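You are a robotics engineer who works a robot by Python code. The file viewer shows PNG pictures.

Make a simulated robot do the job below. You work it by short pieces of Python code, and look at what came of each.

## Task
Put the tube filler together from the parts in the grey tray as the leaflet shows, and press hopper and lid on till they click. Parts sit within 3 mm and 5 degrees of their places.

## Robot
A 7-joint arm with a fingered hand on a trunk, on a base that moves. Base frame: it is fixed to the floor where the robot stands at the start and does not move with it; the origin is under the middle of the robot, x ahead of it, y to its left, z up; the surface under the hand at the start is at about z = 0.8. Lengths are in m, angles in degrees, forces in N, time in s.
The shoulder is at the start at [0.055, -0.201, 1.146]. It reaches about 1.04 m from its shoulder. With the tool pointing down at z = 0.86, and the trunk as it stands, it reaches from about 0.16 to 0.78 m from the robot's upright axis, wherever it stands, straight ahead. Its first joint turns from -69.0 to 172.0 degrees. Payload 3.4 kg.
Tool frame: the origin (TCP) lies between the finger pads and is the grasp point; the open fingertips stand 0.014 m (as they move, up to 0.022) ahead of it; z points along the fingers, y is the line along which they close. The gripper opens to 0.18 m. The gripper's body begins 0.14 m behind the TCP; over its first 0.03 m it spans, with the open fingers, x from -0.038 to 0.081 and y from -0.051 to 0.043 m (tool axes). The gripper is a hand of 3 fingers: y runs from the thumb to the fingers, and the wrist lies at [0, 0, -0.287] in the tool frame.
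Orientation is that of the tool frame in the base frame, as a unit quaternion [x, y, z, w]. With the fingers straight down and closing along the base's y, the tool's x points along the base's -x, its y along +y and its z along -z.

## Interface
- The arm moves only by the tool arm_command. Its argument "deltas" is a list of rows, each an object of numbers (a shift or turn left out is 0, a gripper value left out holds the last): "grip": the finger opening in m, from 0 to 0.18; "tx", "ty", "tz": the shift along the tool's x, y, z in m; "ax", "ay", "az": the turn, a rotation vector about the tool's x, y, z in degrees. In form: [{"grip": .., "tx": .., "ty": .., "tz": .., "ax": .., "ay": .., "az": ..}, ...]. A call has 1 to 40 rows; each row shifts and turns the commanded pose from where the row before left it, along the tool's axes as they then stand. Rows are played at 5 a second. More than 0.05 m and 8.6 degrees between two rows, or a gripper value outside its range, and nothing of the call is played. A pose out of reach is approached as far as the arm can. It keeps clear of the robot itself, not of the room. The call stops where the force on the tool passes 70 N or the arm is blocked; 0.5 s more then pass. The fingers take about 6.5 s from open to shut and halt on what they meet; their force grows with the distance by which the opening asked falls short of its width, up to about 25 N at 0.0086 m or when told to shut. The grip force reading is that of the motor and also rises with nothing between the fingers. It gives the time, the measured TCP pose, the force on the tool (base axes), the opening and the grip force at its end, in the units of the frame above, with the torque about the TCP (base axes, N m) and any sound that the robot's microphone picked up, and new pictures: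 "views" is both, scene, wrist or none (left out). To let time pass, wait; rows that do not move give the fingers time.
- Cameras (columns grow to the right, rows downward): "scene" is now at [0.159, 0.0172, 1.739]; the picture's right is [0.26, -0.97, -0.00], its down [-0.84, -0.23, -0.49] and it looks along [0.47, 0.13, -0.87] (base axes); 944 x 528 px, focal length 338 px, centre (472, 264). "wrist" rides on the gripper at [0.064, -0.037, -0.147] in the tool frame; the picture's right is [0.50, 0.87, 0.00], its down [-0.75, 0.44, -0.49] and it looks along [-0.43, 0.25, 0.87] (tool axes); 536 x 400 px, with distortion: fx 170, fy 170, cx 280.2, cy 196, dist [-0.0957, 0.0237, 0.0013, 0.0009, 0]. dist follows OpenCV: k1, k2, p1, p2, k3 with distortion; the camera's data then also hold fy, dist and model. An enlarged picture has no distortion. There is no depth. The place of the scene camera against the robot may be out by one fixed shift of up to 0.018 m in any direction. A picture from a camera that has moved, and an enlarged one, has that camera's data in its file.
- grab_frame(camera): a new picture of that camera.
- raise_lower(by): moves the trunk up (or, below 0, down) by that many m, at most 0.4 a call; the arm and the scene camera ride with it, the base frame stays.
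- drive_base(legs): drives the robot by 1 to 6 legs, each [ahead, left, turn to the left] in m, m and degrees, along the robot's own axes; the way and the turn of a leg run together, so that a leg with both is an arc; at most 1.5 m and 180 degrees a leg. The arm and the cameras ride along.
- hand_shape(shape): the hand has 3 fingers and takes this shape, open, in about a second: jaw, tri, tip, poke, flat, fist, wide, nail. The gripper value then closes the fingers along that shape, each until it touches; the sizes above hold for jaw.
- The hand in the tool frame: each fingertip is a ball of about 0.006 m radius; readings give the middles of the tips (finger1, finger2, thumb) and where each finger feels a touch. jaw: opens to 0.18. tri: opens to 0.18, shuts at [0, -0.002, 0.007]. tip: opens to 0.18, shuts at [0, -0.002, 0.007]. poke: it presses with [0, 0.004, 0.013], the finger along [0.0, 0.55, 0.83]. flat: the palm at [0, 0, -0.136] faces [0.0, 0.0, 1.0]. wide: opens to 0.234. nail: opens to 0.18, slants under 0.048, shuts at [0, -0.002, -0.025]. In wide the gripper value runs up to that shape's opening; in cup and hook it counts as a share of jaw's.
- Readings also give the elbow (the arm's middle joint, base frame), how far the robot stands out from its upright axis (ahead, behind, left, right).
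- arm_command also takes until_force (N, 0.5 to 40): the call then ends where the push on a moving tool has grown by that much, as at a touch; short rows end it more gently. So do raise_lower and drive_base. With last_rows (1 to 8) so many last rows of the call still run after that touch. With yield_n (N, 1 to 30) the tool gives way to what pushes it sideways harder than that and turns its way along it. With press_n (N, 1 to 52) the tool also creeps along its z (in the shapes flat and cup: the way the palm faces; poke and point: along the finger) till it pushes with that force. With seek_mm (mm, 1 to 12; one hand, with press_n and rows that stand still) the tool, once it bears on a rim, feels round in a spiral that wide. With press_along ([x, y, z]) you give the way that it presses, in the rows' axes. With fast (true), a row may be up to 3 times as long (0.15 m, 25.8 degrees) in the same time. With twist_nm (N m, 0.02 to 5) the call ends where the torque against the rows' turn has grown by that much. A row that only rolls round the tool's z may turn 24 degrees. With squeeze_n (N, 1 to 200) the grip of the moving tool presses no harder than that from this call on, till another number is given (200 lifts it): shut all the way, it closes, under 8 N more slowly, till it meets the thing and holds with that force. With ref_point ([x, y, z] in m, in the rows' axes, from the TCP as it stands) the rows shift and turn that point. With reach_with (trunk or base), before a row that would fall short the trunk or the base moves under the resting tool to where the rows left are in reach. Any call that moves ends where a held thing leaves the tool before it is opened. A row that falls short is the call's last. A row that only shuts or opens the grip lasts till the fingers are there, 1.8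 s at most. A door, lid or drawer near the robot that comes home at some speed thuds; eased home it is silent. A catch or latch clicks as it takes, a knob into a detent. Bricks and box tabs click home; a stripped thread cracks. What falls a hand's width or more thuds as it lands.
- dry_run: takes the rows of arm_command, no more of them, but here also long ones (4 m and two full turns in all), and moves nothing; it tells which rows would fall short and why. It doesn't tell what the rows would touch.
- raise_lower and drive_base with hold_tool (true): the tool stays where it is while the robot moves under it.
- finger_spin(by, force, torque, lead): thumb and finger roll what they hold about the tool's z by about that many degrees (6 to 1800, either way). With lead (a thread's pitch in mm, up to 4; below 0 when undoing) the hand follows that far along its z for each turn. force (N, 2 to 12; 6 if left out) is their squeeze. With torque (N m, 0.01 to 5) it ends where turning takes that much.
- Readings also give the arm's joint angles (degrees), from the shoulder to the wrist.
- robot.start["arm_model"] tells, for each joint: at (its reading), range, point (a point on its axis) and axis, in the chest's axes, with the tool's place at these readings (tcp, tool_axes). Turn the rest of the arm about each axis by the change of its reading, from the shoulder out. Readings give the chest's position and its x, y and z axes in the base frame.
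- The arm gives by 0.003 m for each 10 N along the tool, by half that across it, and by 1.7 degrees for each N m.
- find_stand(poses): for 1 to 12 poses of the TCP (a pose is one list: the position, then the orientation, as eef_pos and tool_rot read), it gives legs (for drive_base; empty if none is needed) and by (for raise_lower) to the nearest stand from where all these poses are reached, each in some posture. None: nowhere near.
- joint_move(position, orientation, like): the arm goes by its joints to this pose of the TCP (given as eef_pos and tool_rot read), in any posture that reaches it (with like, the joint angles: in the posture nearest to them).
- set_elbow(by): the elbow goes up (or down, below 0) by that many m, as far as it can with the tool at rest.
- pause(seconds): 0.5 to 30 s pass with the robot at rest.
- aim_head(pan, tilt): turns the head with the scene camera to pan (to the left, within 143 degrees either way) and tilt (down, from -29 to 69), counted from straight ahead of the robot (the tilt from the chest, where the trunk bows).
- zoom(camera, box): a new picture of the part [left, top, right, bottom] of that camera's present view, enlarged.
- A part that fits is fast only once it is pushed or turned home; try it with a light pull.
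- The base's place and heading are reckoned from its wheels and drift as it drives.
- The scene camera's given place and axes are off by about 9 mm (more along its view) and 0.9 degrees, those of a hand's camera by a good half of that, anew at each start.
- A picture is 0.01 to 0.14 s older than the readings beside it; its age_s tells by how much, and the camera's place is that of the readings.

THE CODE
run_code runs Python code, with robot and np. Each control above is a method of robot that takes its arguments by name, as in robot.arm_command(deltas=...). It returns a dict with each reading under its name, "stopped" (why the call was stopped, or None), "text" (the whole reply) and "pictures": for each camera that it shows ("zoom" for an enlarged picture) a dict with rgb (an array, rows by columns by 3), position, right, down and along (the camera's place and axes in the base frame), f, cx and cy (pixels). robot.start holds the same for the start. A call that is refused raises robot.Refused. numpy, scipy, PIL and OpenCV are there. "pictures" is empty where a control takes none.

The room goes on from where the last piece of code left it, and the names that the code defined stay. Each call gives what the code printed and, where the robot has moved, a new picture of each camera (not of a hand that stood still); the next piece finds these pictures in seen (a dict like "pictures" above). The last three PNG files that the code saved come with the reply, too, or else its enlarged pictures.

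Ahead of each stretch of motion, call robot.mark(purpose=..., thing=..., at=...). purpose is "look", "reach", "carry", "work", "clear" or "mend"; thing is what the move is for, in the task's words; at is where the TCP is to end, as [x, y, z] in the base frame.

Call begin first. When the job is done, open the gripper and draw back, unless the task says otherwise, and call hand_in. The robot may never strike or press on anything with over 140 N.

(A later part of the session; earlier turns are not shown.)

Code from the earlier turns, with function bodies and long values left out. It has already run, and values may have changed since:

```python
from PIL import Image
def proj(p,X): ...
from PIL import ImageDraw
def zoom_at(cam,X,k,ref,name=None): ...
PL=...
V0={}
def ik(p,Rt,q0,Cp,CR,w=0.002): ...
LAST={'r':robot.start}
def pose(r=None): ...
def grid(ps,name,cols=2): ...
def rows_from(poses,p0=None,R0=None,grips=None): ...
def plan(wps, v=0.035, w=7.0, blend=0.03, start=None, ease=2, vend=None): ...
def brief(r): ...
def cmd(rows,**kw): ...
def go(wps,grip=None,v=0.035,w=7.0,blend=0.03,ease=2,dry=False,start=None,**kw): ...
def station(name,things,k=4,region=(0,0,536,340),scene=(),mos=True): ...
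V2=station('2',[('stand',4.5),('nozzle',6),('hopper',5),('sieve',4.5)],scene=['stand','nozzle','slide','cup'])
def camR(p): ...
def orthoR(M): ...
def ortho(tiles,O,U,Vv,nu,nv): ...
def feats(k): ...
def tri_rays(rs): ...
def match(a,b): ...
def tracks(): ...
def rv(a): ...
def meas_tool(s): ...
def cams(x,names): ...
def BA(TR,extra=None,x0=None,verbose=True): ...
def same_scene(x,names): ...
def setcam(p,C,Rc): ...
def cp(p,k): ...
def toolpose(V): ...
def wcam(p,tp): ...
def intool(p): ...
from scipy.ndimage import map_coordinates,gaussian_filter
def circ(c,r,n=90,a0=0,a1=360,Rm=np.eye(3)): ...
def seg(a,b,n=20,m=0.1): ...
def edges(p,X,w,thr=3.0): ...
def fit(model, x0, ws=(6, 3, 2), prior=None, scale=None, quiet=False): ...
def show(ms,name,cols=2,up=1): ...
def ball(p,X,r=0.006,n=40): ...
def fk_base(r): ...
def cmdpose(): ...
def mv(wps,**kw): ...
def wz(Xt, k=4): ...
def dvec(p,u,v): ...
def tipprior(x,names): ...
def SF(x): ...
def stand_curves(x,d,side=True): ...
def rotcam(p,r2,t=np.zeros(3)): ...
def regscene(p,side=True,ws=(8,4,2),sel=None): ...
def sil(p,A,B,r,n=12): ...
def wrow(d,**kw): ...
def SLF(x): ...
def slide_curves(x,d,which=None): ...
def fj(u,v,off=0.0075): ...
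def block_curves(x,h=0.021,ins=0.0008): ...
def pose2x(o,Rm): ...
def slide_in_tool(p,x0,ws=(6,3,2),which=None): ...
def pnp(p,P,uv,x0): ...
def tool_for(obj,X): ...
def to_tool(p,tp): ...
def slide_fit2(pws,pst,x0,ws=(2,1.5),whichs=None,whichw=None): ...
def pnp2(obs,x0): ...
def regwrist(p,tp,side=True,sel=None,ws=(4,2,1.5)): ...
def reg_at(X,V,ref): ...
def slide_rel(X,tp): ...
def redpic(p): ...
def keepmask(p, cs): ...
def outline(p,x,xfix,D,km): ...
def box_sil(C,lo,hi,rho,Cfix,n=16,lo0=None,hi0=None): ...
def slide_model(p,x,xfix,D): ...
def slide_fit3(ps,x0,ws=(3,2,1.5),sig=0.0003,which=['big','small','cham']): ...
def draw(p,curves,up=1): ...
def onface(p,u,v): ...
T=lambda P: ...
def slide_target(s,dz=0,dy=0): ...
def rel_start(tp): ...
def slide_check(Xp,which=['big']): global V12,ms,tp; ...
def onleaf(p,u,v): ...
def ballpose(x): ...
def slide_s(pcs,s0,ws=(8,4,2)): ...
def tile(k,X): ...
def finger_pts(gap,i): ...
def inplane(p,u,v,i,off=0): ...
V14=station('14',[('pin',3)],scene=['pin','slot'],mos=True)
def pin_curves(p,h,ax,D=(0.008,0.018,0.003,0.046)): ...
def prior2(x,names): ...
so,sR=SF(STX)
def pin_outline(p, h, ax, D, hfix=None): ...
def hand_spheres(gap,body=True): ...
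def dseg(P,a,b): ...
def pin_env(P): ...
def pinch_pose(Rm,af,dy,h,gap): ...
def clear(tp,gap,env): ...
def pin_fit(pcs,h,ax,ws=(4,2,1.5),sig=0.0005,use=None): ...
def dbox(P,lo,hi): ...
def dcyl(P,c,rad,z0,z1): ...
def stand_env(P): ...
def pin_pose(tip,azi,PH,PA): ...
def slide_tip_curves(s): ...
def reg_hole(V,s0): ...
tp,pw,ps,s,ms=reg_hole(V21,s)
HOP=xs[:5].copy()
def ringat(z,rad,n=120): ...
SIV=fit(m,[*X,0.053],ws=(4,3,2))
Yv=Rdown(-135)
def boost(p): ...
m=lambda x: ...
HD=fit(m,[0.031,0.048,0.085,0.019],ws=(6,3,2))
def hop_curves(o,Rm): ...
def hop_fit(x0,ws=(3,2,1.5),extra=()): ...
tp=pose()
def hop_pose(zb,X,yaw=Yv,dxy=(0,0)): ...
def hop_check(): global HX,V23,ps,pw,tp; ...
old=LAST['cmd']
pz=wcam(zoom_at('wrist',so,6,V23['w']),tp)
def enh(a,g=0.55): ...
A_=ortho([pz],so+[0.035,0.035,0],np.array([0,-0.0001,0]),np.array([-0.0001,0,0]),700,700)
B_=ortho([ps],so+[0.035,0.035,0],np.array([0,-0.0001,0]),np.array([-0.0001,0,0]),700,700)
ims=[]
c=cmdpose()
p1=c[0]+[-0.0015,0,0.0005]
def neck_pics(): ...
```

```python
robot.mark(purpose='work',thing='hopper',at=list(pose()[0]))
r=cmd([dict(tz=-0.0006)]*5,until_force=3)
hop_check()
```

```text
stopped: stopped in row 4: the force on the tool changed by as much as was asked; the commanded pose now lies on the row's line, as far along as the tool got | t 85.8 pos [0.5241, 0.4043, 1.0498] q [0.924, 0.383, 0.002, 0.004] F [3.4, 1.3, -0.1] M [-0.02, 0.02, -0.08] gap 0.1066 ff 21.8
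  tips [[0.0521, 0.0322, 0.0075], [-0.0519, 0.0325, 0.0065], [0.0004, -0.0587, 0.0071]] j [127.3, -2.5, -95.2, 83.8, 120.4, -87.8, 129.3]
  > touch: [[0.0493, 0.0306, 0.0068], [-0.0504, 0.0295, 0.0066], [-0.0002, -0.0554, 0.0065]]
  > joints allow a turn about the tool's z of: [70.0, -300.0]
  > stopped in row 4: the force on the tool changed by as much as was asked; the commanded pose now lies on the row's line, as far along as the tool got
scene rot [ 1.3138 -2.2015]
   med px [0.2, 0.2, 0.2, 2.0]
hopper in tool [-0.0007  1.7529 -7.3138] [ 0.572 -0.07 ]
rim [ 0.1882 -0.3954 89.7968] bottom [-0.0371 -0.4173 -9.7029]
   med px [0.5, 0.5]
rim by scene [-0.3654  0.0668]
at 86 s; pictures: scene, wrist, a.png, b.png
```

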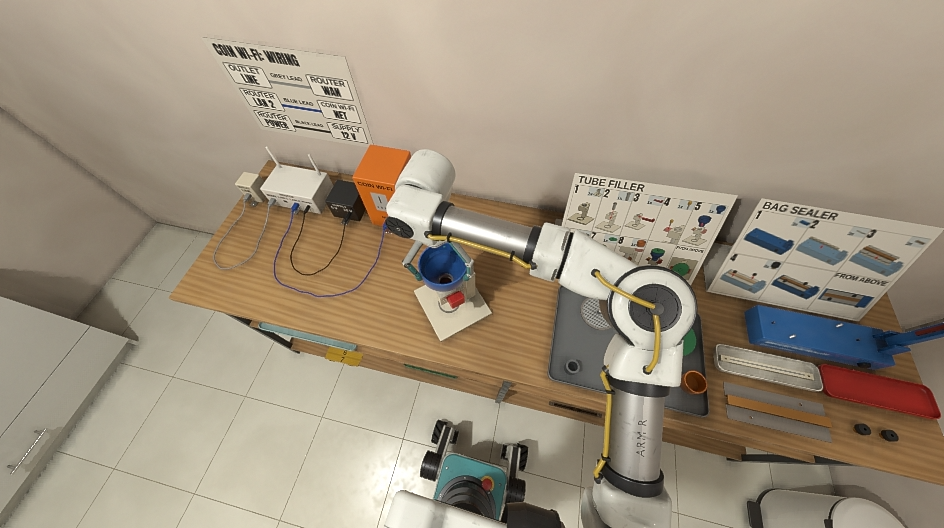

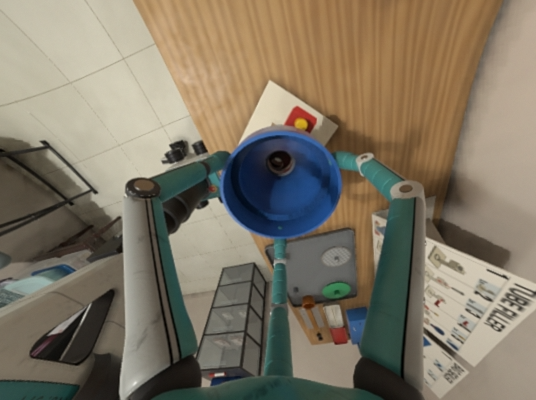

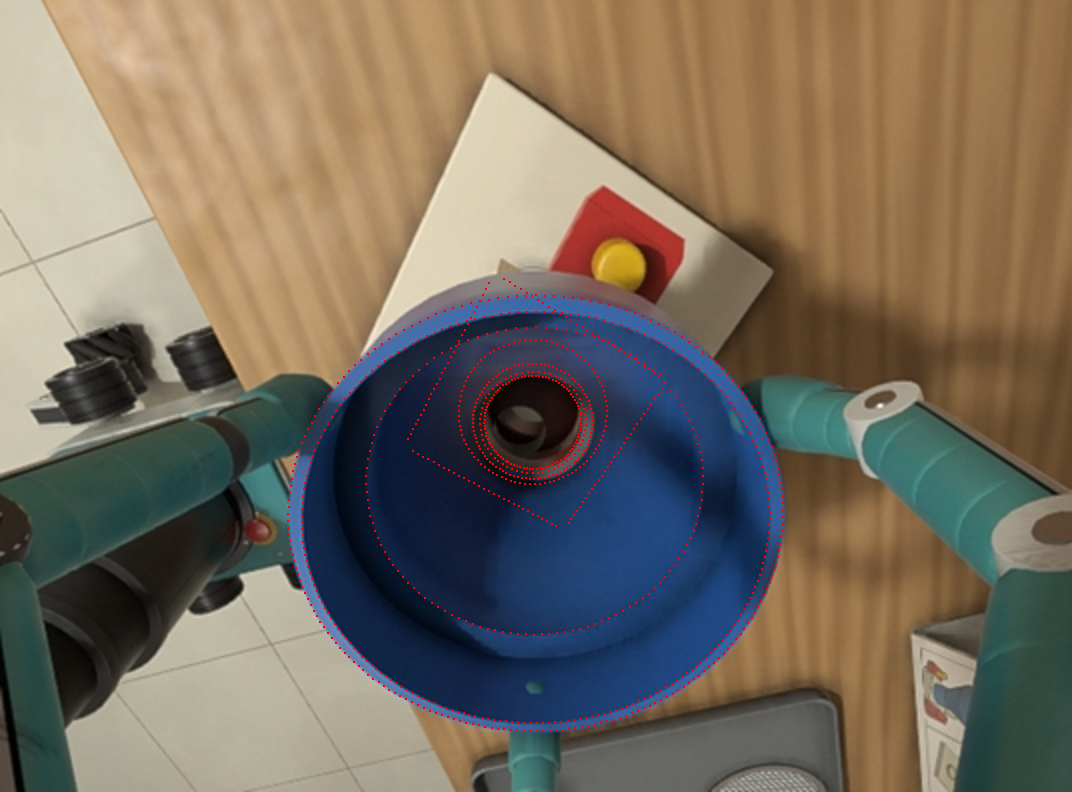

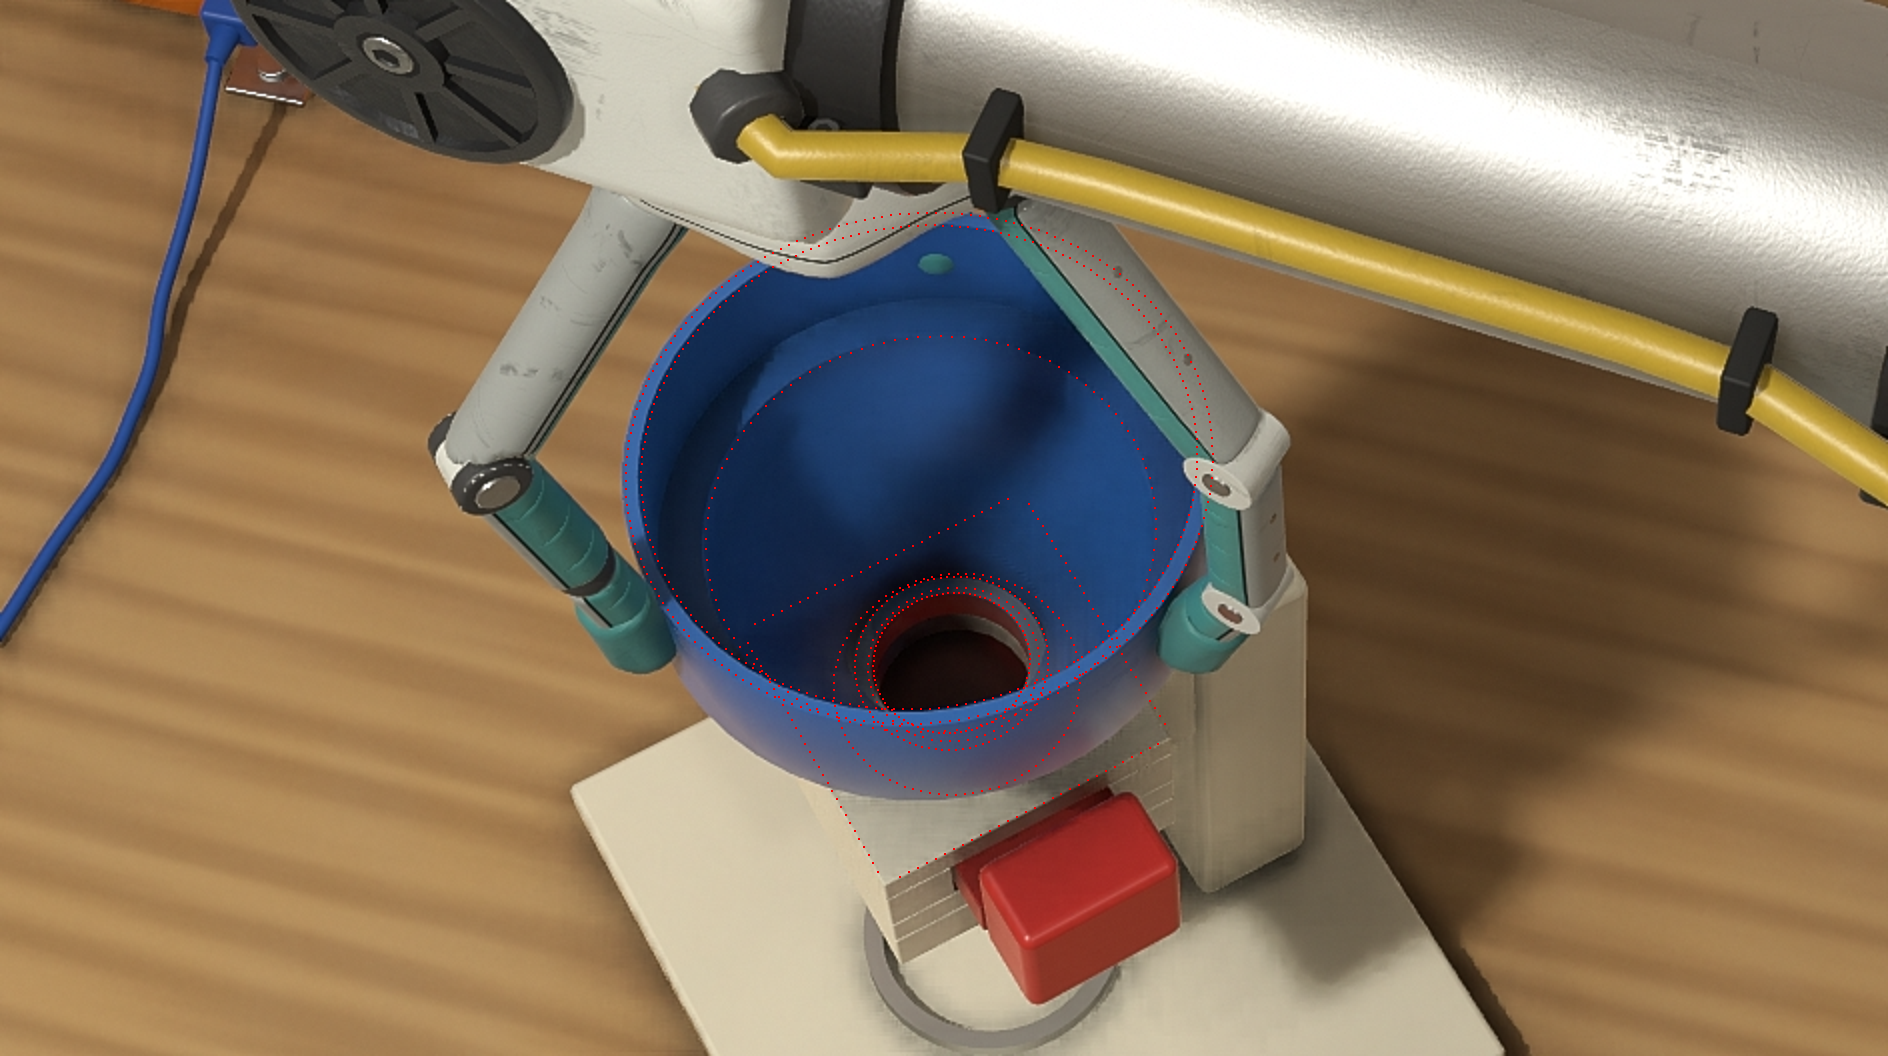

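```python
HTOP=so+[-0.0001,-0.0001,0.0898]
robot.mark(purpose='clear',thing='hopper',at=list(pose()[0]+[0,0,0.04]))
r=cmd([dict(grip=0.128)])
SG=np.array([0.6155,-0.0323,0.823])
robot.mark(purpose='reach',thing='sieve',at=list(SG))
c=cmdpose()
wps=[(c[0]+[0,0,0.03],Yv),(c[0]+[0.005,-0.02,0.05],Yv),([0.56,0.25,1.09],Yv),(SG+[-0.005,0.02,0.08],Yv),(SG+[0,0,0.025],Yv)]
r=go(wps,start=c,v=0.03,blend=0.03,grip=lambda i,n:None if i<3 else 0.026)
PL['sieve']=SIV[:3]
V24=station('24',[('sieve',3)],scene=['hop'],mos=False); tp=toolpose(V24); pw=wcam(V24['w','sieve'],tp)
sv=[cp(V0['w','sieve'],'w0'),cp(V2['w','sieve'],'w2'),cp(V14['s','sieve'],'s14'),cp(tile('w9',SIV[:3]),'w9'),pw]
for z in sv: edges(z,circ(so,0.02),2)
def knob_curves(z,o,ax,rad,h,rho=0.0015):
    ax=np.array(ax,float); v=z['position']-o; v=v-ax*(v@ax); v/=np.linalg.norm(v); Rm=np.stack([v,np.cross(ax,v),ax],1)
    return sil(z,o+ax*0.002,o+ax*(h-0.002),rad,8)+[circ(o+ax*(h-rho*0.5),rad-rho*0.15,20,105,255,Rm=Rm),circ(o,rad,20,-75,75,Rm=Rm)]
m=lambda x:[(z,c) for i,p in enumerate(sv) for z in [rotcam(p,x[7+2*i:9+2*i]) if i<4 else p] for c in [circ(x[:3],x[3],150),circ(x[:3],x[4],150)]+knob_curves(z,x[:3],[0,0,1],x[5],x[6])]
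xs=fit(m,np.r_[SIV[:3],0.0535,0.048,0.0065,0.015,np.zeros(8)],ws=(5,3,2),prior=lambda x:x[7:]/0.001,quiet=True); print(xs); SV=xs[:7].copy()
show([z for z in m(xs) if z[0]['rgb'] is pw['rgb'] or z[0]['rgb'] is sv[3]['rgb']],'a.png',1,2)
```

```text
stopped: None | t 87.0 pos [0.5212, 0.4049, 1.0496] q [0.924, 0.383, 0.002, 0.004] F [-0.4, -0.6, -0.2] M [0.0, 0.02, -0.01] gap 0.1271 ff 0.1
  tips [[0.061, 0.0363, 0.007], [-0.0613, 0.0363, 0.0068], [-0.0004, -0.07, 0.0075]] j [127.3, -2.6, -95.1, 83.8, 120.4, -87.8, 129.4]
  > mean force: [1.28, 0.05, -0.09]
  > joints allow a turn about the tool's z of: [70.0, -300.0]
stopped: None | t 92.0 pos [0.6153, -0.0323, 0.8461] q [0.924, 0.383, 0.002, 0.0] F [0.1, -0.5, 0.2] M [-0.01, -0.02, -0.02] gap 0.0262 ff 0.1
  tips [[0.0175, 0.0106, 0.0067], [-0.0173, 0.0102, 0.0069], [0.0002, -0.0184, 0.0066]] j [112.5, 48.3, -111.5, 105.4, 97.2, -77.9, 99.5]
  > joints allow a turn about the tool's z of: [70.0, -270.0]
  err mm [-0.2  0.  -1.9] deg [ 0.09 -0.21  0.03]
[ 0.6145 -0.032   0.8066  0.0535  0.0471  0.0071  0.0176  0.0004  0.0005  0.0005  0.0011 -0.0004  0.      0.0005  0.0016]
a.png cell 1072 792
at 92 s; pictures: scene, wrist, a.png
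```

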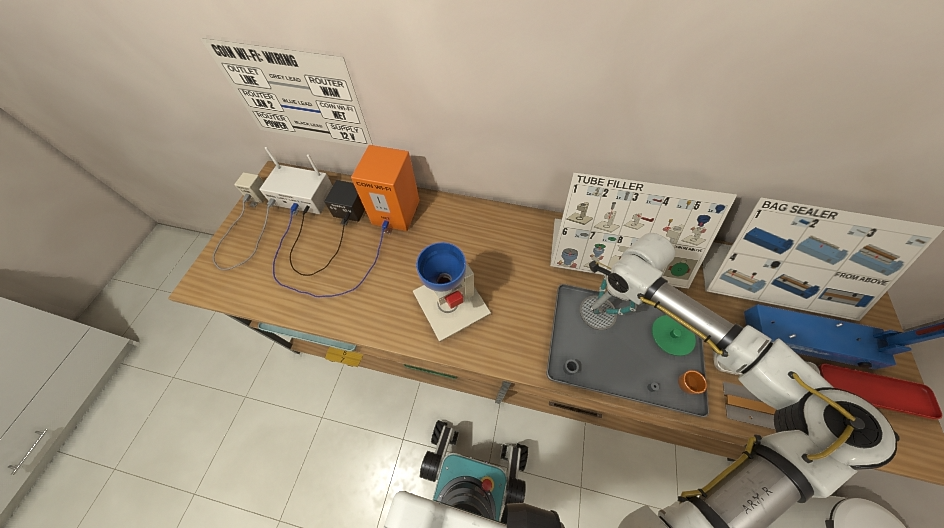

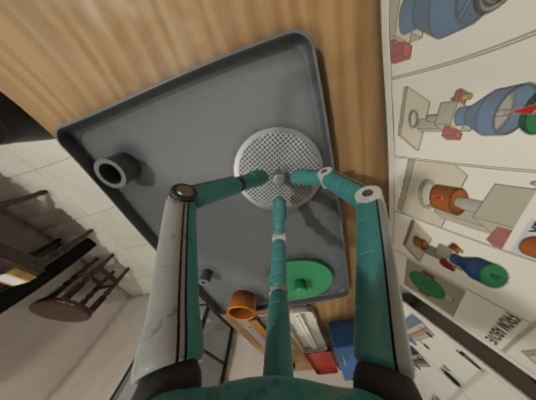

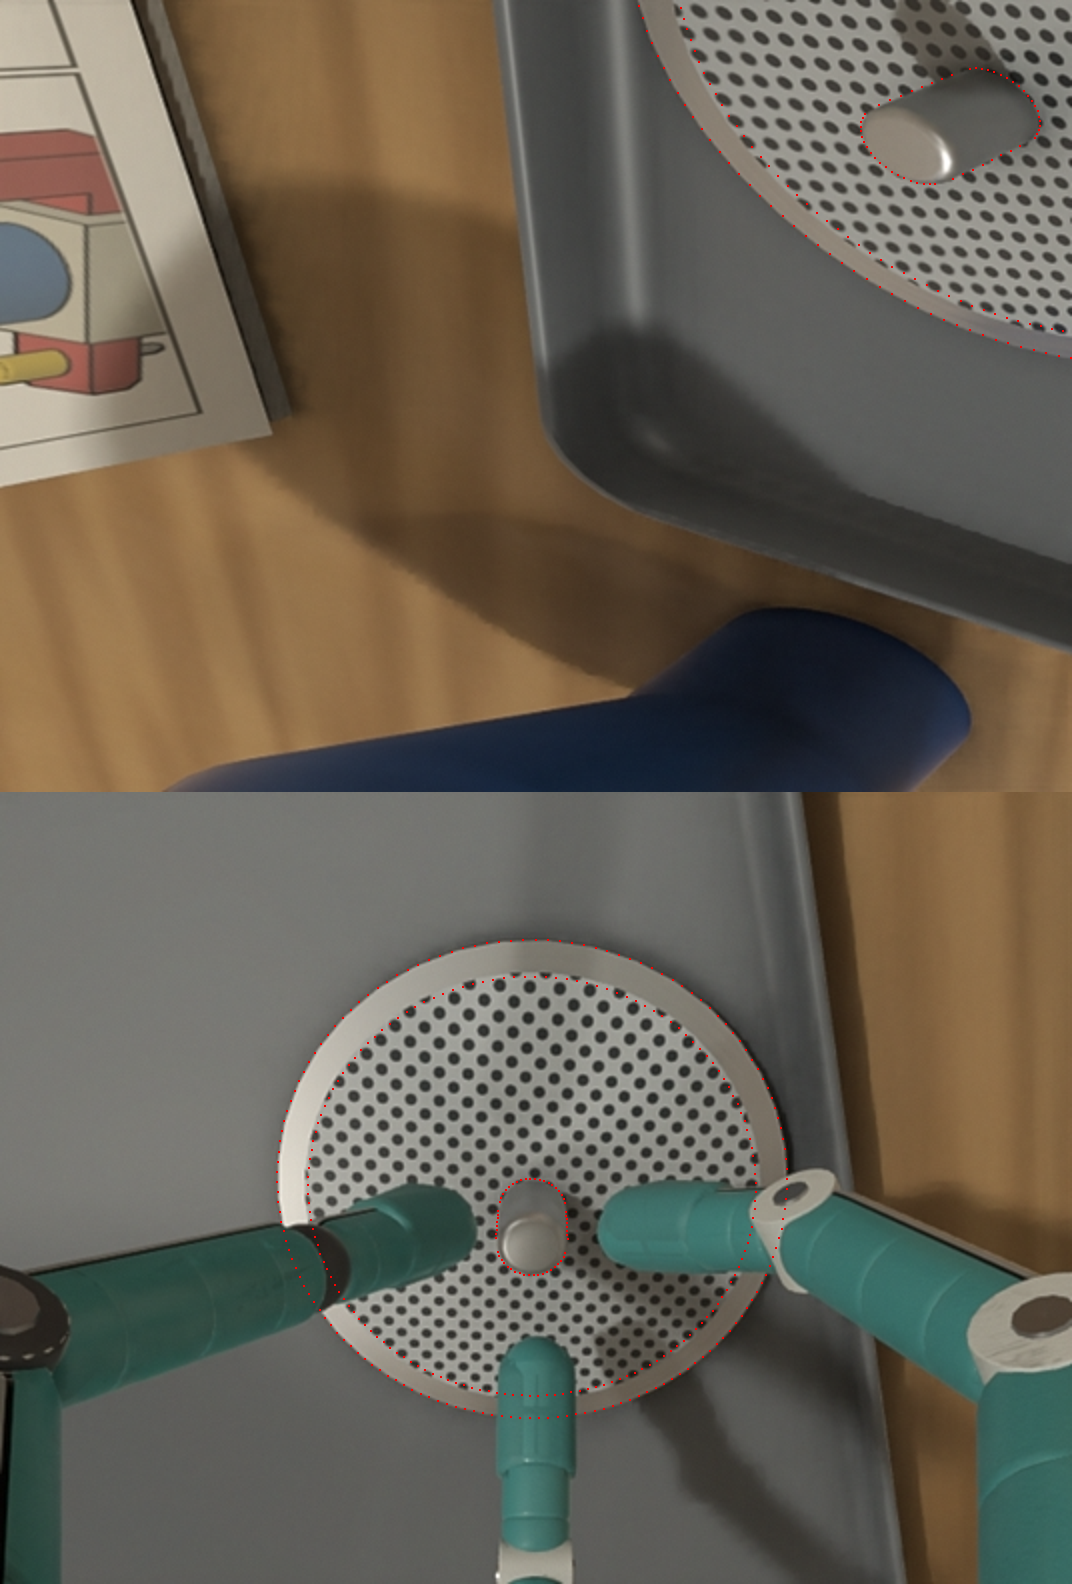

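```python
SG=np.r_[SV[:2],0.8245]
r=mv([(SG,Yv)],v=0.008,ease=1)
r=cmd([dict(grip=0.0)],squeeze_n=10)
LEDGE=HTOP[2]-HD[0]
robot.mark(purpose='carry',thing='sieve',at=[HTOP[0],HTOP[1],LEDGE+0.022])
def sieve_fit(x0,ws=(6,3,2,1.5)):
    p=wz([0,0,0.018],2.8); edges(p,circ([0,0,0.01],0.02),2)
    def m(x):
        Rm=rv([x[3],x[4],0]); return [(p,circ(x[:3],SV[3],200,Rm=Rm))]+[(p,c) for c in knob_curves(p,x[:3],-Rm[:,2],SV[5],SV[6])[2:]]
    x=fit(m,x0,ws=ws,scale=[.001]*3+[.01]*2); print('sieve in tool',x[:3]*1e3,np.degrees(x[3:])); return x,m(x)
tp=pose(); SX,ms=sieve_fit(np.r_[tp[1].T@(SV[:3]-tp[0]),0,0])
if 0.008<r['finger_gap']<0.016:
    r=mv([(SG+[-0.003,0.005,0.04],Yv)],v=0.015,ease=1)
    SX,ms=sieve_fit(SX)
show(ms,'a.png',1,2)
```

```text
stopped: None | t 93.5 pos [0.6126, -0.0308, 0.8247] q [0.924, 0.383, 0.002, 0.0] F [-0.4, -0.6, 0.0] M [0.01, 0.02, 0.02] gap 0.0262 ff 0.1
  tips [[0.0175, 0.0106, 0.0067], [-0.0173, 0.0102, 0.0069], [0.0002, -0.0184, 0.0066]] j [110.9, 47.9, -113.2, 105.4, 95.5, -75.2, 100.0]
  > joints allow a turn about the tool's z of: [70.0, -270.0]
  err mm [-1.9  1.2  0.2] deg [ 0.09 -0.21  0.03]
stopped: None | t 94.7 pos [0.6126, -0.031, 0.8246] q [0.924, 0.383, 0.002, 0.0] F [0.4, 0.0, 0.2] M [0.03, 0.01, 0.0] gap 0.0111 ff 9.7
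  tips [[0.0099, 0.0054, 0.0065], [-0.0093, 0.0055, 0.0072], [-0.0008, -0.01, 0.0064]] j [110.9, 47.9, -113.2, 105.4, 95.5, -75.3, 100.0]
  > mean force: [0.2, -0.24, 0.1]
  > touch: [[0.0056, 0.0042, 0.0071], [-0.0057, 0.0037, 0.0068], [0.0, -0.0056, 0.007]]
  > joints allow a turn about the tool's z of: [70.0, -270.0]
   med px [0.0, 0.5, 1.0]
sieve in tool [ 0.3347  0.4156 16.2055] [ 0.5902 -0.3047]
  (cmd-meas [ 2.6 -0.8  0.4] 0.25 )
stopped: None | t 95.9 pos [0.6115, -0.0257, 0.8626] q [0.924, 0.383, 0.003, -0.001] F [0.7, 0.6, -0.6] M [-0.01, -0.02, 0.02] gap 0.0111 ff 10.8
  tips [[0.0099, 0.0054, 0.0065], [-0.0093, 0.0055, 0.0072], [-0.0008, -0.01, 0.0064]] j [113.7, 48.2, -110.8, 106.3, 98.2, -79.1, 100.4]
  > touch: [[0.0064, 0.0045, 0.0077], [-0.0058, 0.0041, 0.0066], [0.0004, -0.0052, 0.0073]]
  > joints allow a turn about the tool's z of: [70.0, -270.0]
  err mm [-0.   1.3 -1.9] deg [ 0.24 -0.27  0.03]
   med px [0.0, 0.8, 0.9]
sieve in tool [ 0.355   0.4445 16.0984] [ 0.7901 -0.2303]
a.png cell 1072 792
at 96 s; pictures: scene, wrist, a.png
```

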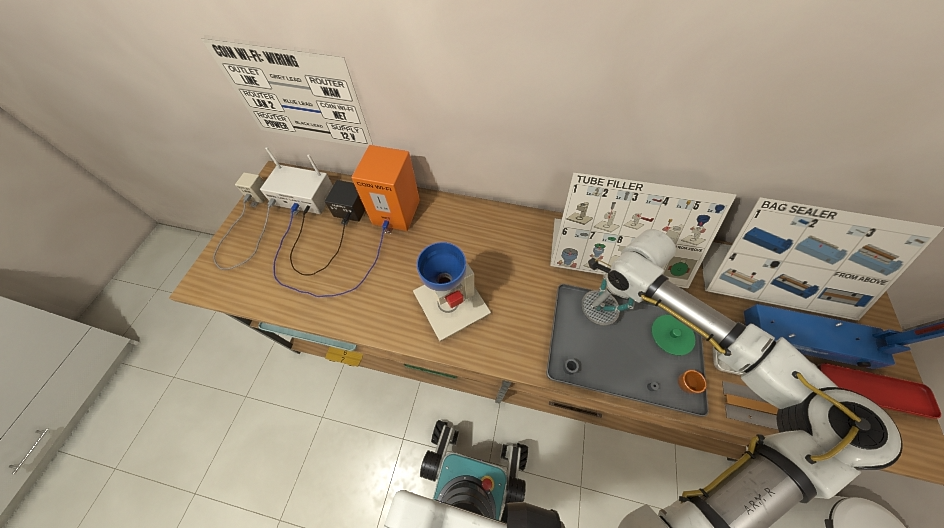

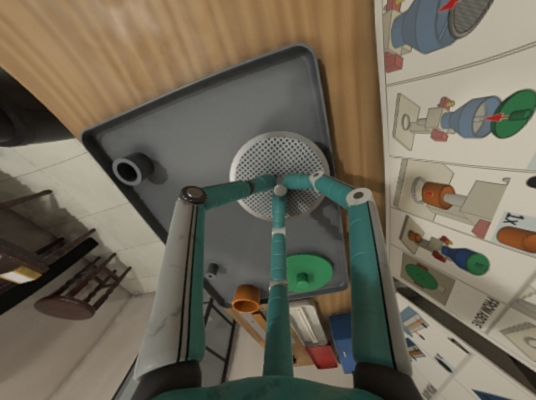

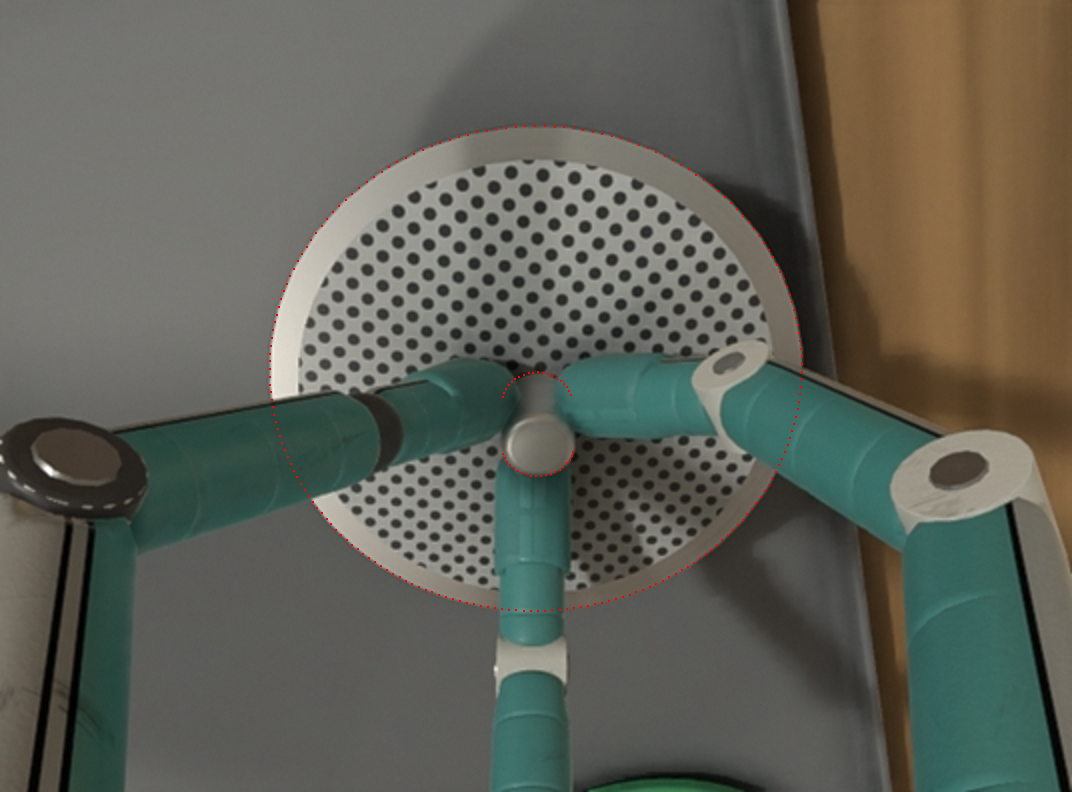

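```python
def disc_pose(z,X,dxy=(0,0)):
    Rm=Yv@rv([X[3],X[4],0]).T; return np.array([HTOP[0]+dxy[0],HTOP[1]+dxy[1],z])-Rm@X[:3],Rm
B=disc_pose(HTOP[2]+0.011,SX); c=cmdpose()
wps=[([0.60,0.02,0.96],Yv),([0.555,0.24,1.108],B[1]),(B[0]+[0,0,0.022],B[1]),B]
r=go(wps,start=c,v=0.035,blend=0.04,ease=3)
PL['rim']=HTOP
def rim_reg(V):
    tp0=toolpose(V); a=wcam(V['w','rim'],tp0); edges(a,circ(so,0.02),2)
    ps=cp(V['s','hop'],'s3'); edges(ps,circ(so,0.02),2)
    return tp0,a,ps
def blue_keep(p,X,ctr):
    a=p['rgb'].astype(float); blue=(a[...,2]>a[...,1]*1.2)&(a[...,2]>a[...,0]*1.2); uv=proj(p,X); d=proj(p,ctr)-uv; d/=np.linalg.norm(d,axis=1)[:,None]
    return X[map_coordinates(blue.astype(float),[(uv+3*d)[:,1],(uv+3*d)[:,0]],order=0)>0.5]
def sieve_check():
    global V25,tp,SX,pw,ps
    V25=station('25',[('rim',2.4)],scene=['hop'],mos=False); tp=toolpose(V25); pw=wcam(V25['w','rim'],tp); ps=regscene(V25['s','hop'],sel=[2,3,10])
    SX,ms=sieve_fit(SX,ws=(3,2,1.5)); o=tp[0]+tp[1]@SX[:3]; Rm=tp[1]@rv([SX[3],SX[4],0]); print('sieve-rim',(o-HTOP)*1e3,'tilt',np.degrees(Rm[:2,2]))
    for nm,z in (('wrist',pw),('scene',ps)):
        Xr=blue_keep(z,circ(HTOP,HOP[3],300),HTOP); a=fit(lambda x:[(z,Xr+[x[0],x[1],0])],[0,0],ws=(3,2,1.5),quiet=True)
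        b=fit(lambda x:[(z,circ(o+[x[0],x[1],0],SV[3],200,Rm=Rm))],[0,0],ws=(3,2,1.5),quiet=True); print(nm,'rim shift',a*1e3,'offset',(o[:2]+b-HTOP[:2]-a)*1e3)
    cs=[circ(HTOP,HOP[3],200),circ(HTOP,HOP[4],200),circ(o,SV[3],200,Rm=Rm)]
    draw(pw,cs,2).save('a.png'); draw(ps,cs,2).crop((500,0,1400,1056)).save('b.png')
sieve_check()
```

```text
stopped: None | t 100.4 pos [0.5244, 0.4038, 1.083] q [0.924, 0.383, 0.004, 0.003] F [0.6, -0.7, 0.3] M [-0.03, 0.02, 0.0] gap 0.0111 ff 9.8
  tips [[0.0099, 0.0054, 0.0065], [-0.0087, 0.0056, 0.0069], [-0.0008, -0.01, 0.0064]] j [129.4, -3.2, -93.3, 80.2, 122.0, -91.1, 127.7]
  > touch: [[0.0069, 0.0035, 0.0073], [-0.005, 0.0042, 0.007], [0.0008, -0.0064, 0.0065]]
  > joints allow a turn about the tool's z of: [70.0, -300.0]
  err mm [ 0.1  1.2 -0.1] deg [0.25 0.17 0.03]
scene rot [ 0.8533 -2.3258]
   med px [0.2, 0.6, 1.5]
sieve in tool [ 0.6433  0.5037 16.442 ] [ 1.0221 -0.8049]
sieve-rim [ 0.6615  0.6169 10.4819] tilt [-0.7058 -0.08  ]
wrist rim shift [-0.2354 -0.4835] offset [0.9012 1.0611]
scene rim shift [-0.1118 -0.0372] offset [0.7194 1.0422]
at 100 s; pictures: scene, wrist, a.png, b.png
```

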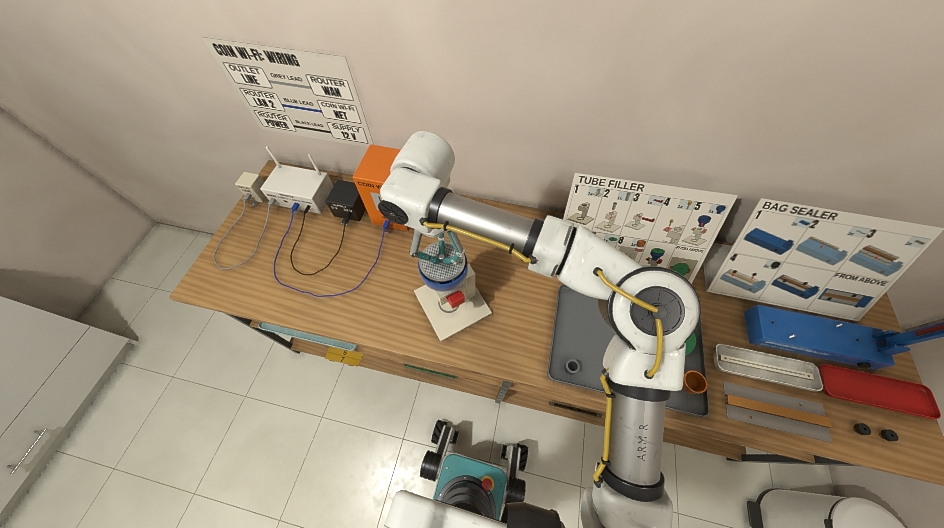

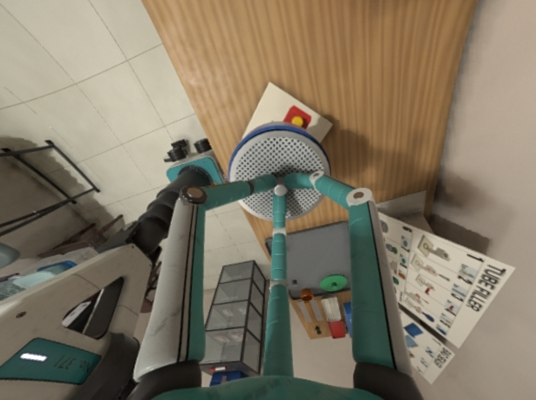

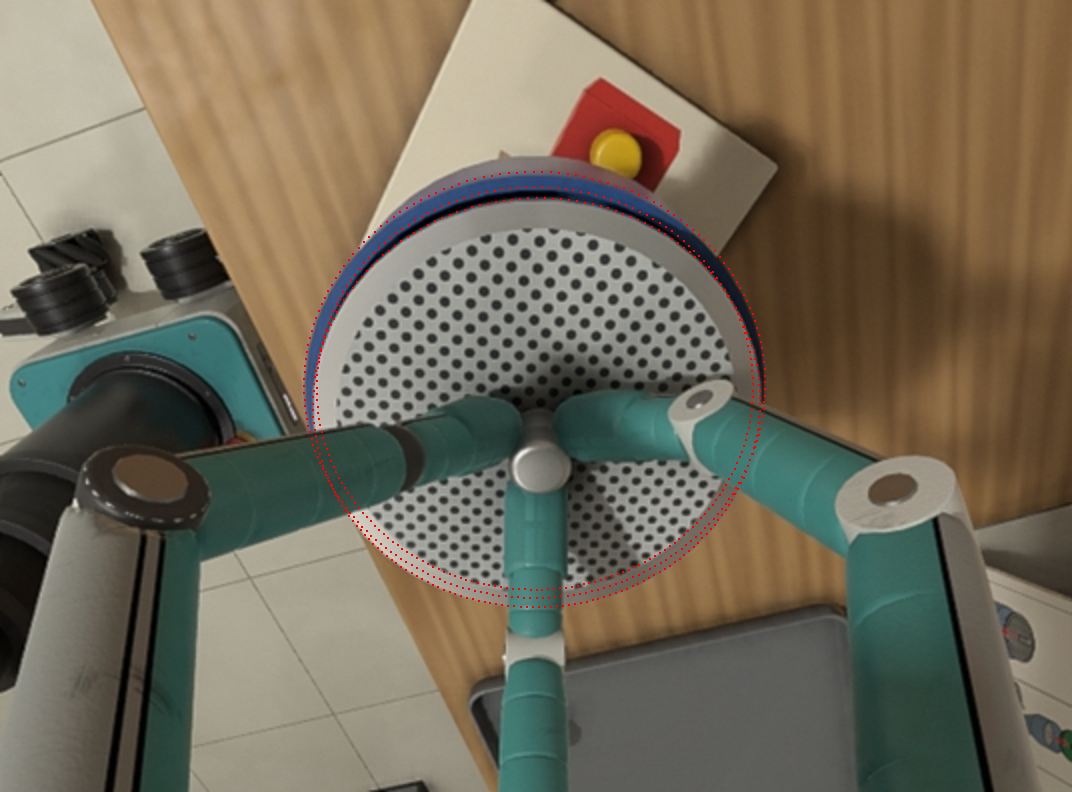

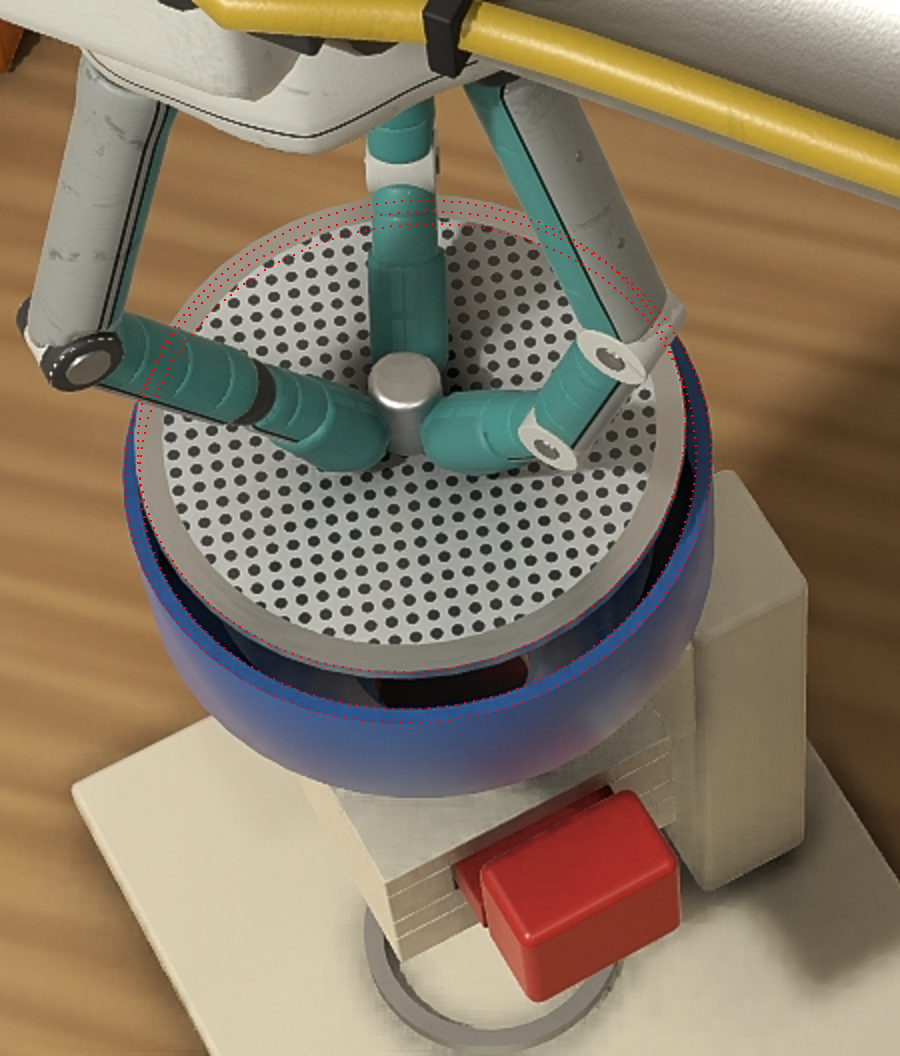

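```python
old=LAST['cmd']; d=np.array([-0.0011,-0.0009,0])
r=mv([(old[0]+d+[0,0,-0.003],old[1]),(old[0]+d+[0,0,-0.0115],old[1])],v=0.003,ease=0,blend=0.001,until_force=2)
sieve_check()
```

```text
stopped: None | t 101.8 pos [0.5227, 0.4019, 1.0721] q [0.924, 0.383, 0.004, 0.003] F [0.0, 0.1, -1.0] M [-0.03, 0.04, -0.01] gap 0.0116 ff 10.0
  tips [[0.0082, 0.0055, 0.0072], [-0.0088, 0.0054, 0.0069], [-0.0008, -0.01, 0.0064]] j [128.7, -2.5, -93.8, 82.2, 121.4, -89.8, 128.6]
  > touch: [[0.0062, 0.0048, 0.0071], [-0.0063, 0.0041, 0.0069], [0.0001, -0.0059, 0.006]]
  > joints allow a turn about the tool's z of: [70.0, -300.0]
  err mm [-0.5  0.2  0.5] deg [0.25 0.17 0.03]
scene rot [ 0.8857 -2.1283]
   med px [0.0, 1.3, 0.8]
sieve in tool [ 0.4447  0.4692 16.1728] [ 0.671  -0.0419]
sieve-rim [-1.7016 -0.5946 -0.2742] tilt [0.0642 0.2348]
wrist rim shift [-0.1091  0.0148] offset [-1.5588 -0.6188]
scene rim shift [-0.07    0.1143] offset [-1.2559 -0.304 ]
at 102 s; pictures: scene, wrist, a.png, b.png
```

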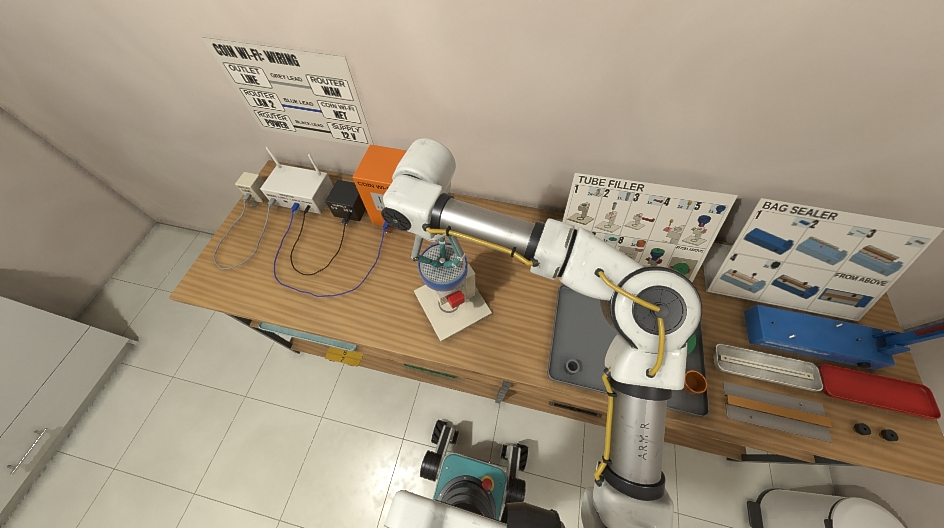

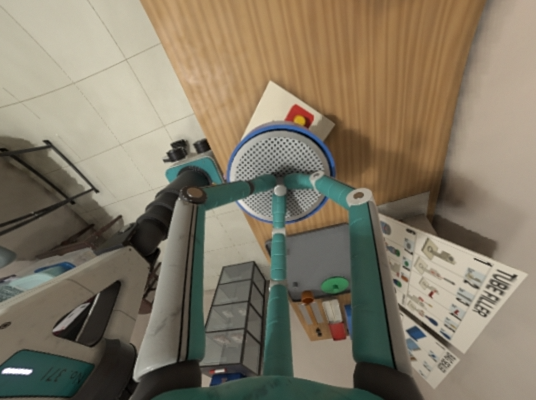

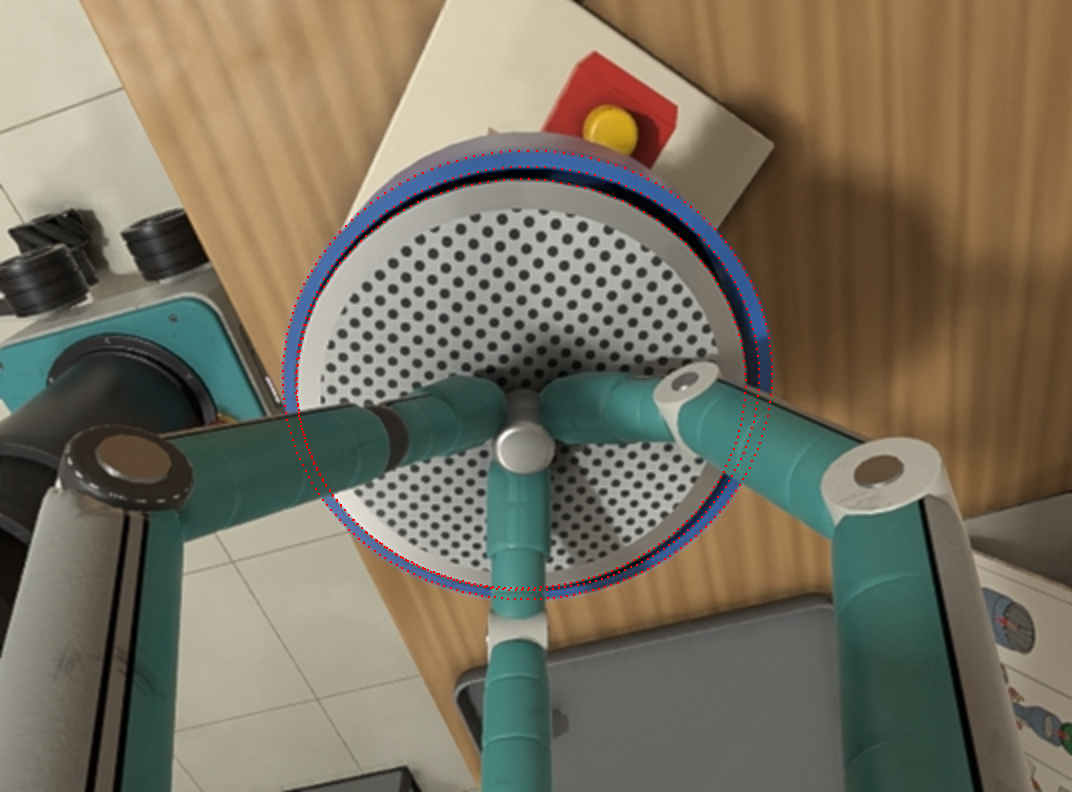

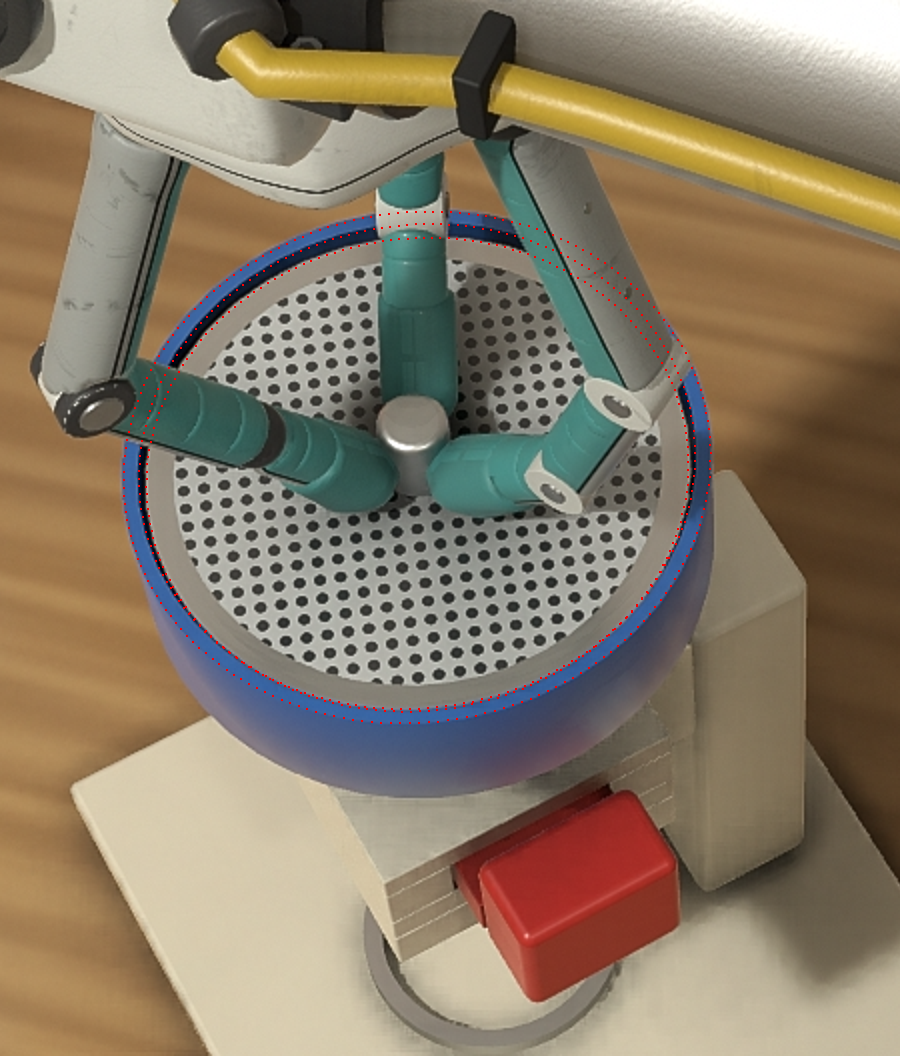

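```python
old=LAST['cmd']; d=np.array([0.0011,0.0004,0])
r=mv([(old[0]+d+[0,0,-0.002],old[1]),(old[0]+d+[0,0,-0.030],old[1])],v=0.003,ease=0,blend=0.001,until_force=2.5)
sieve_check()
```

```text
stopped: stopped in row 11: the force on the tool changed by as much as was asked; the commanded pose now lies on the row's line, as far along as the tool got | t 104.6 pos [0.5238, 0.4029, 1.047] q [0.924, 0.383, 0.004, 0.003] F [0.4, -0.1, 0.1] M [-0.01, 0.0, -0.02] gap 0.0116 ff 10.0
  tips [[0.0104, 0.0055, 0.0067], [-0.0088, 0.0054, 0.0069], [-0.0008, -0.01, 0.0064]] j [126.9, -2.2, -95.0, 84.3, 119.7, -87.8, 129.6]
  > touch: [[0.0069, 0.0035, 0.0073], [-0.0047, 0.0042, 0.0072], [0.0007, -0.0068, 0.0055]]
  > joints allow a turn about the tool's z of: [70.0, -300.0]
  > stopped in row 11: the force on the tool changed by as much as was asked; the commanded pose now lies on the row's line, as far along as the tool got
  err mm [-0.5  0.8  5.4] deg [0.25 0.17 0.03]
scene rot [ 0.7969 -2.231 ]
   med px [0.3, 0.3, 1.5]
sieve in tool [ 0.9337  0.4777 16.2748] [ 0.166 -1.192]
sieve-rim [ -0.3605   0.1151 -25.6045] tilt [-0.3894 -0.9516]
wrist rim shift [-0.6555  0.2409] offset [ 0.2953 -0.1142]
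scene rim shift [-0.0577  0.0099] offset [1.3881 0.7768]
at 105 s; pictures: scene, wrist, a.png, b.png
```

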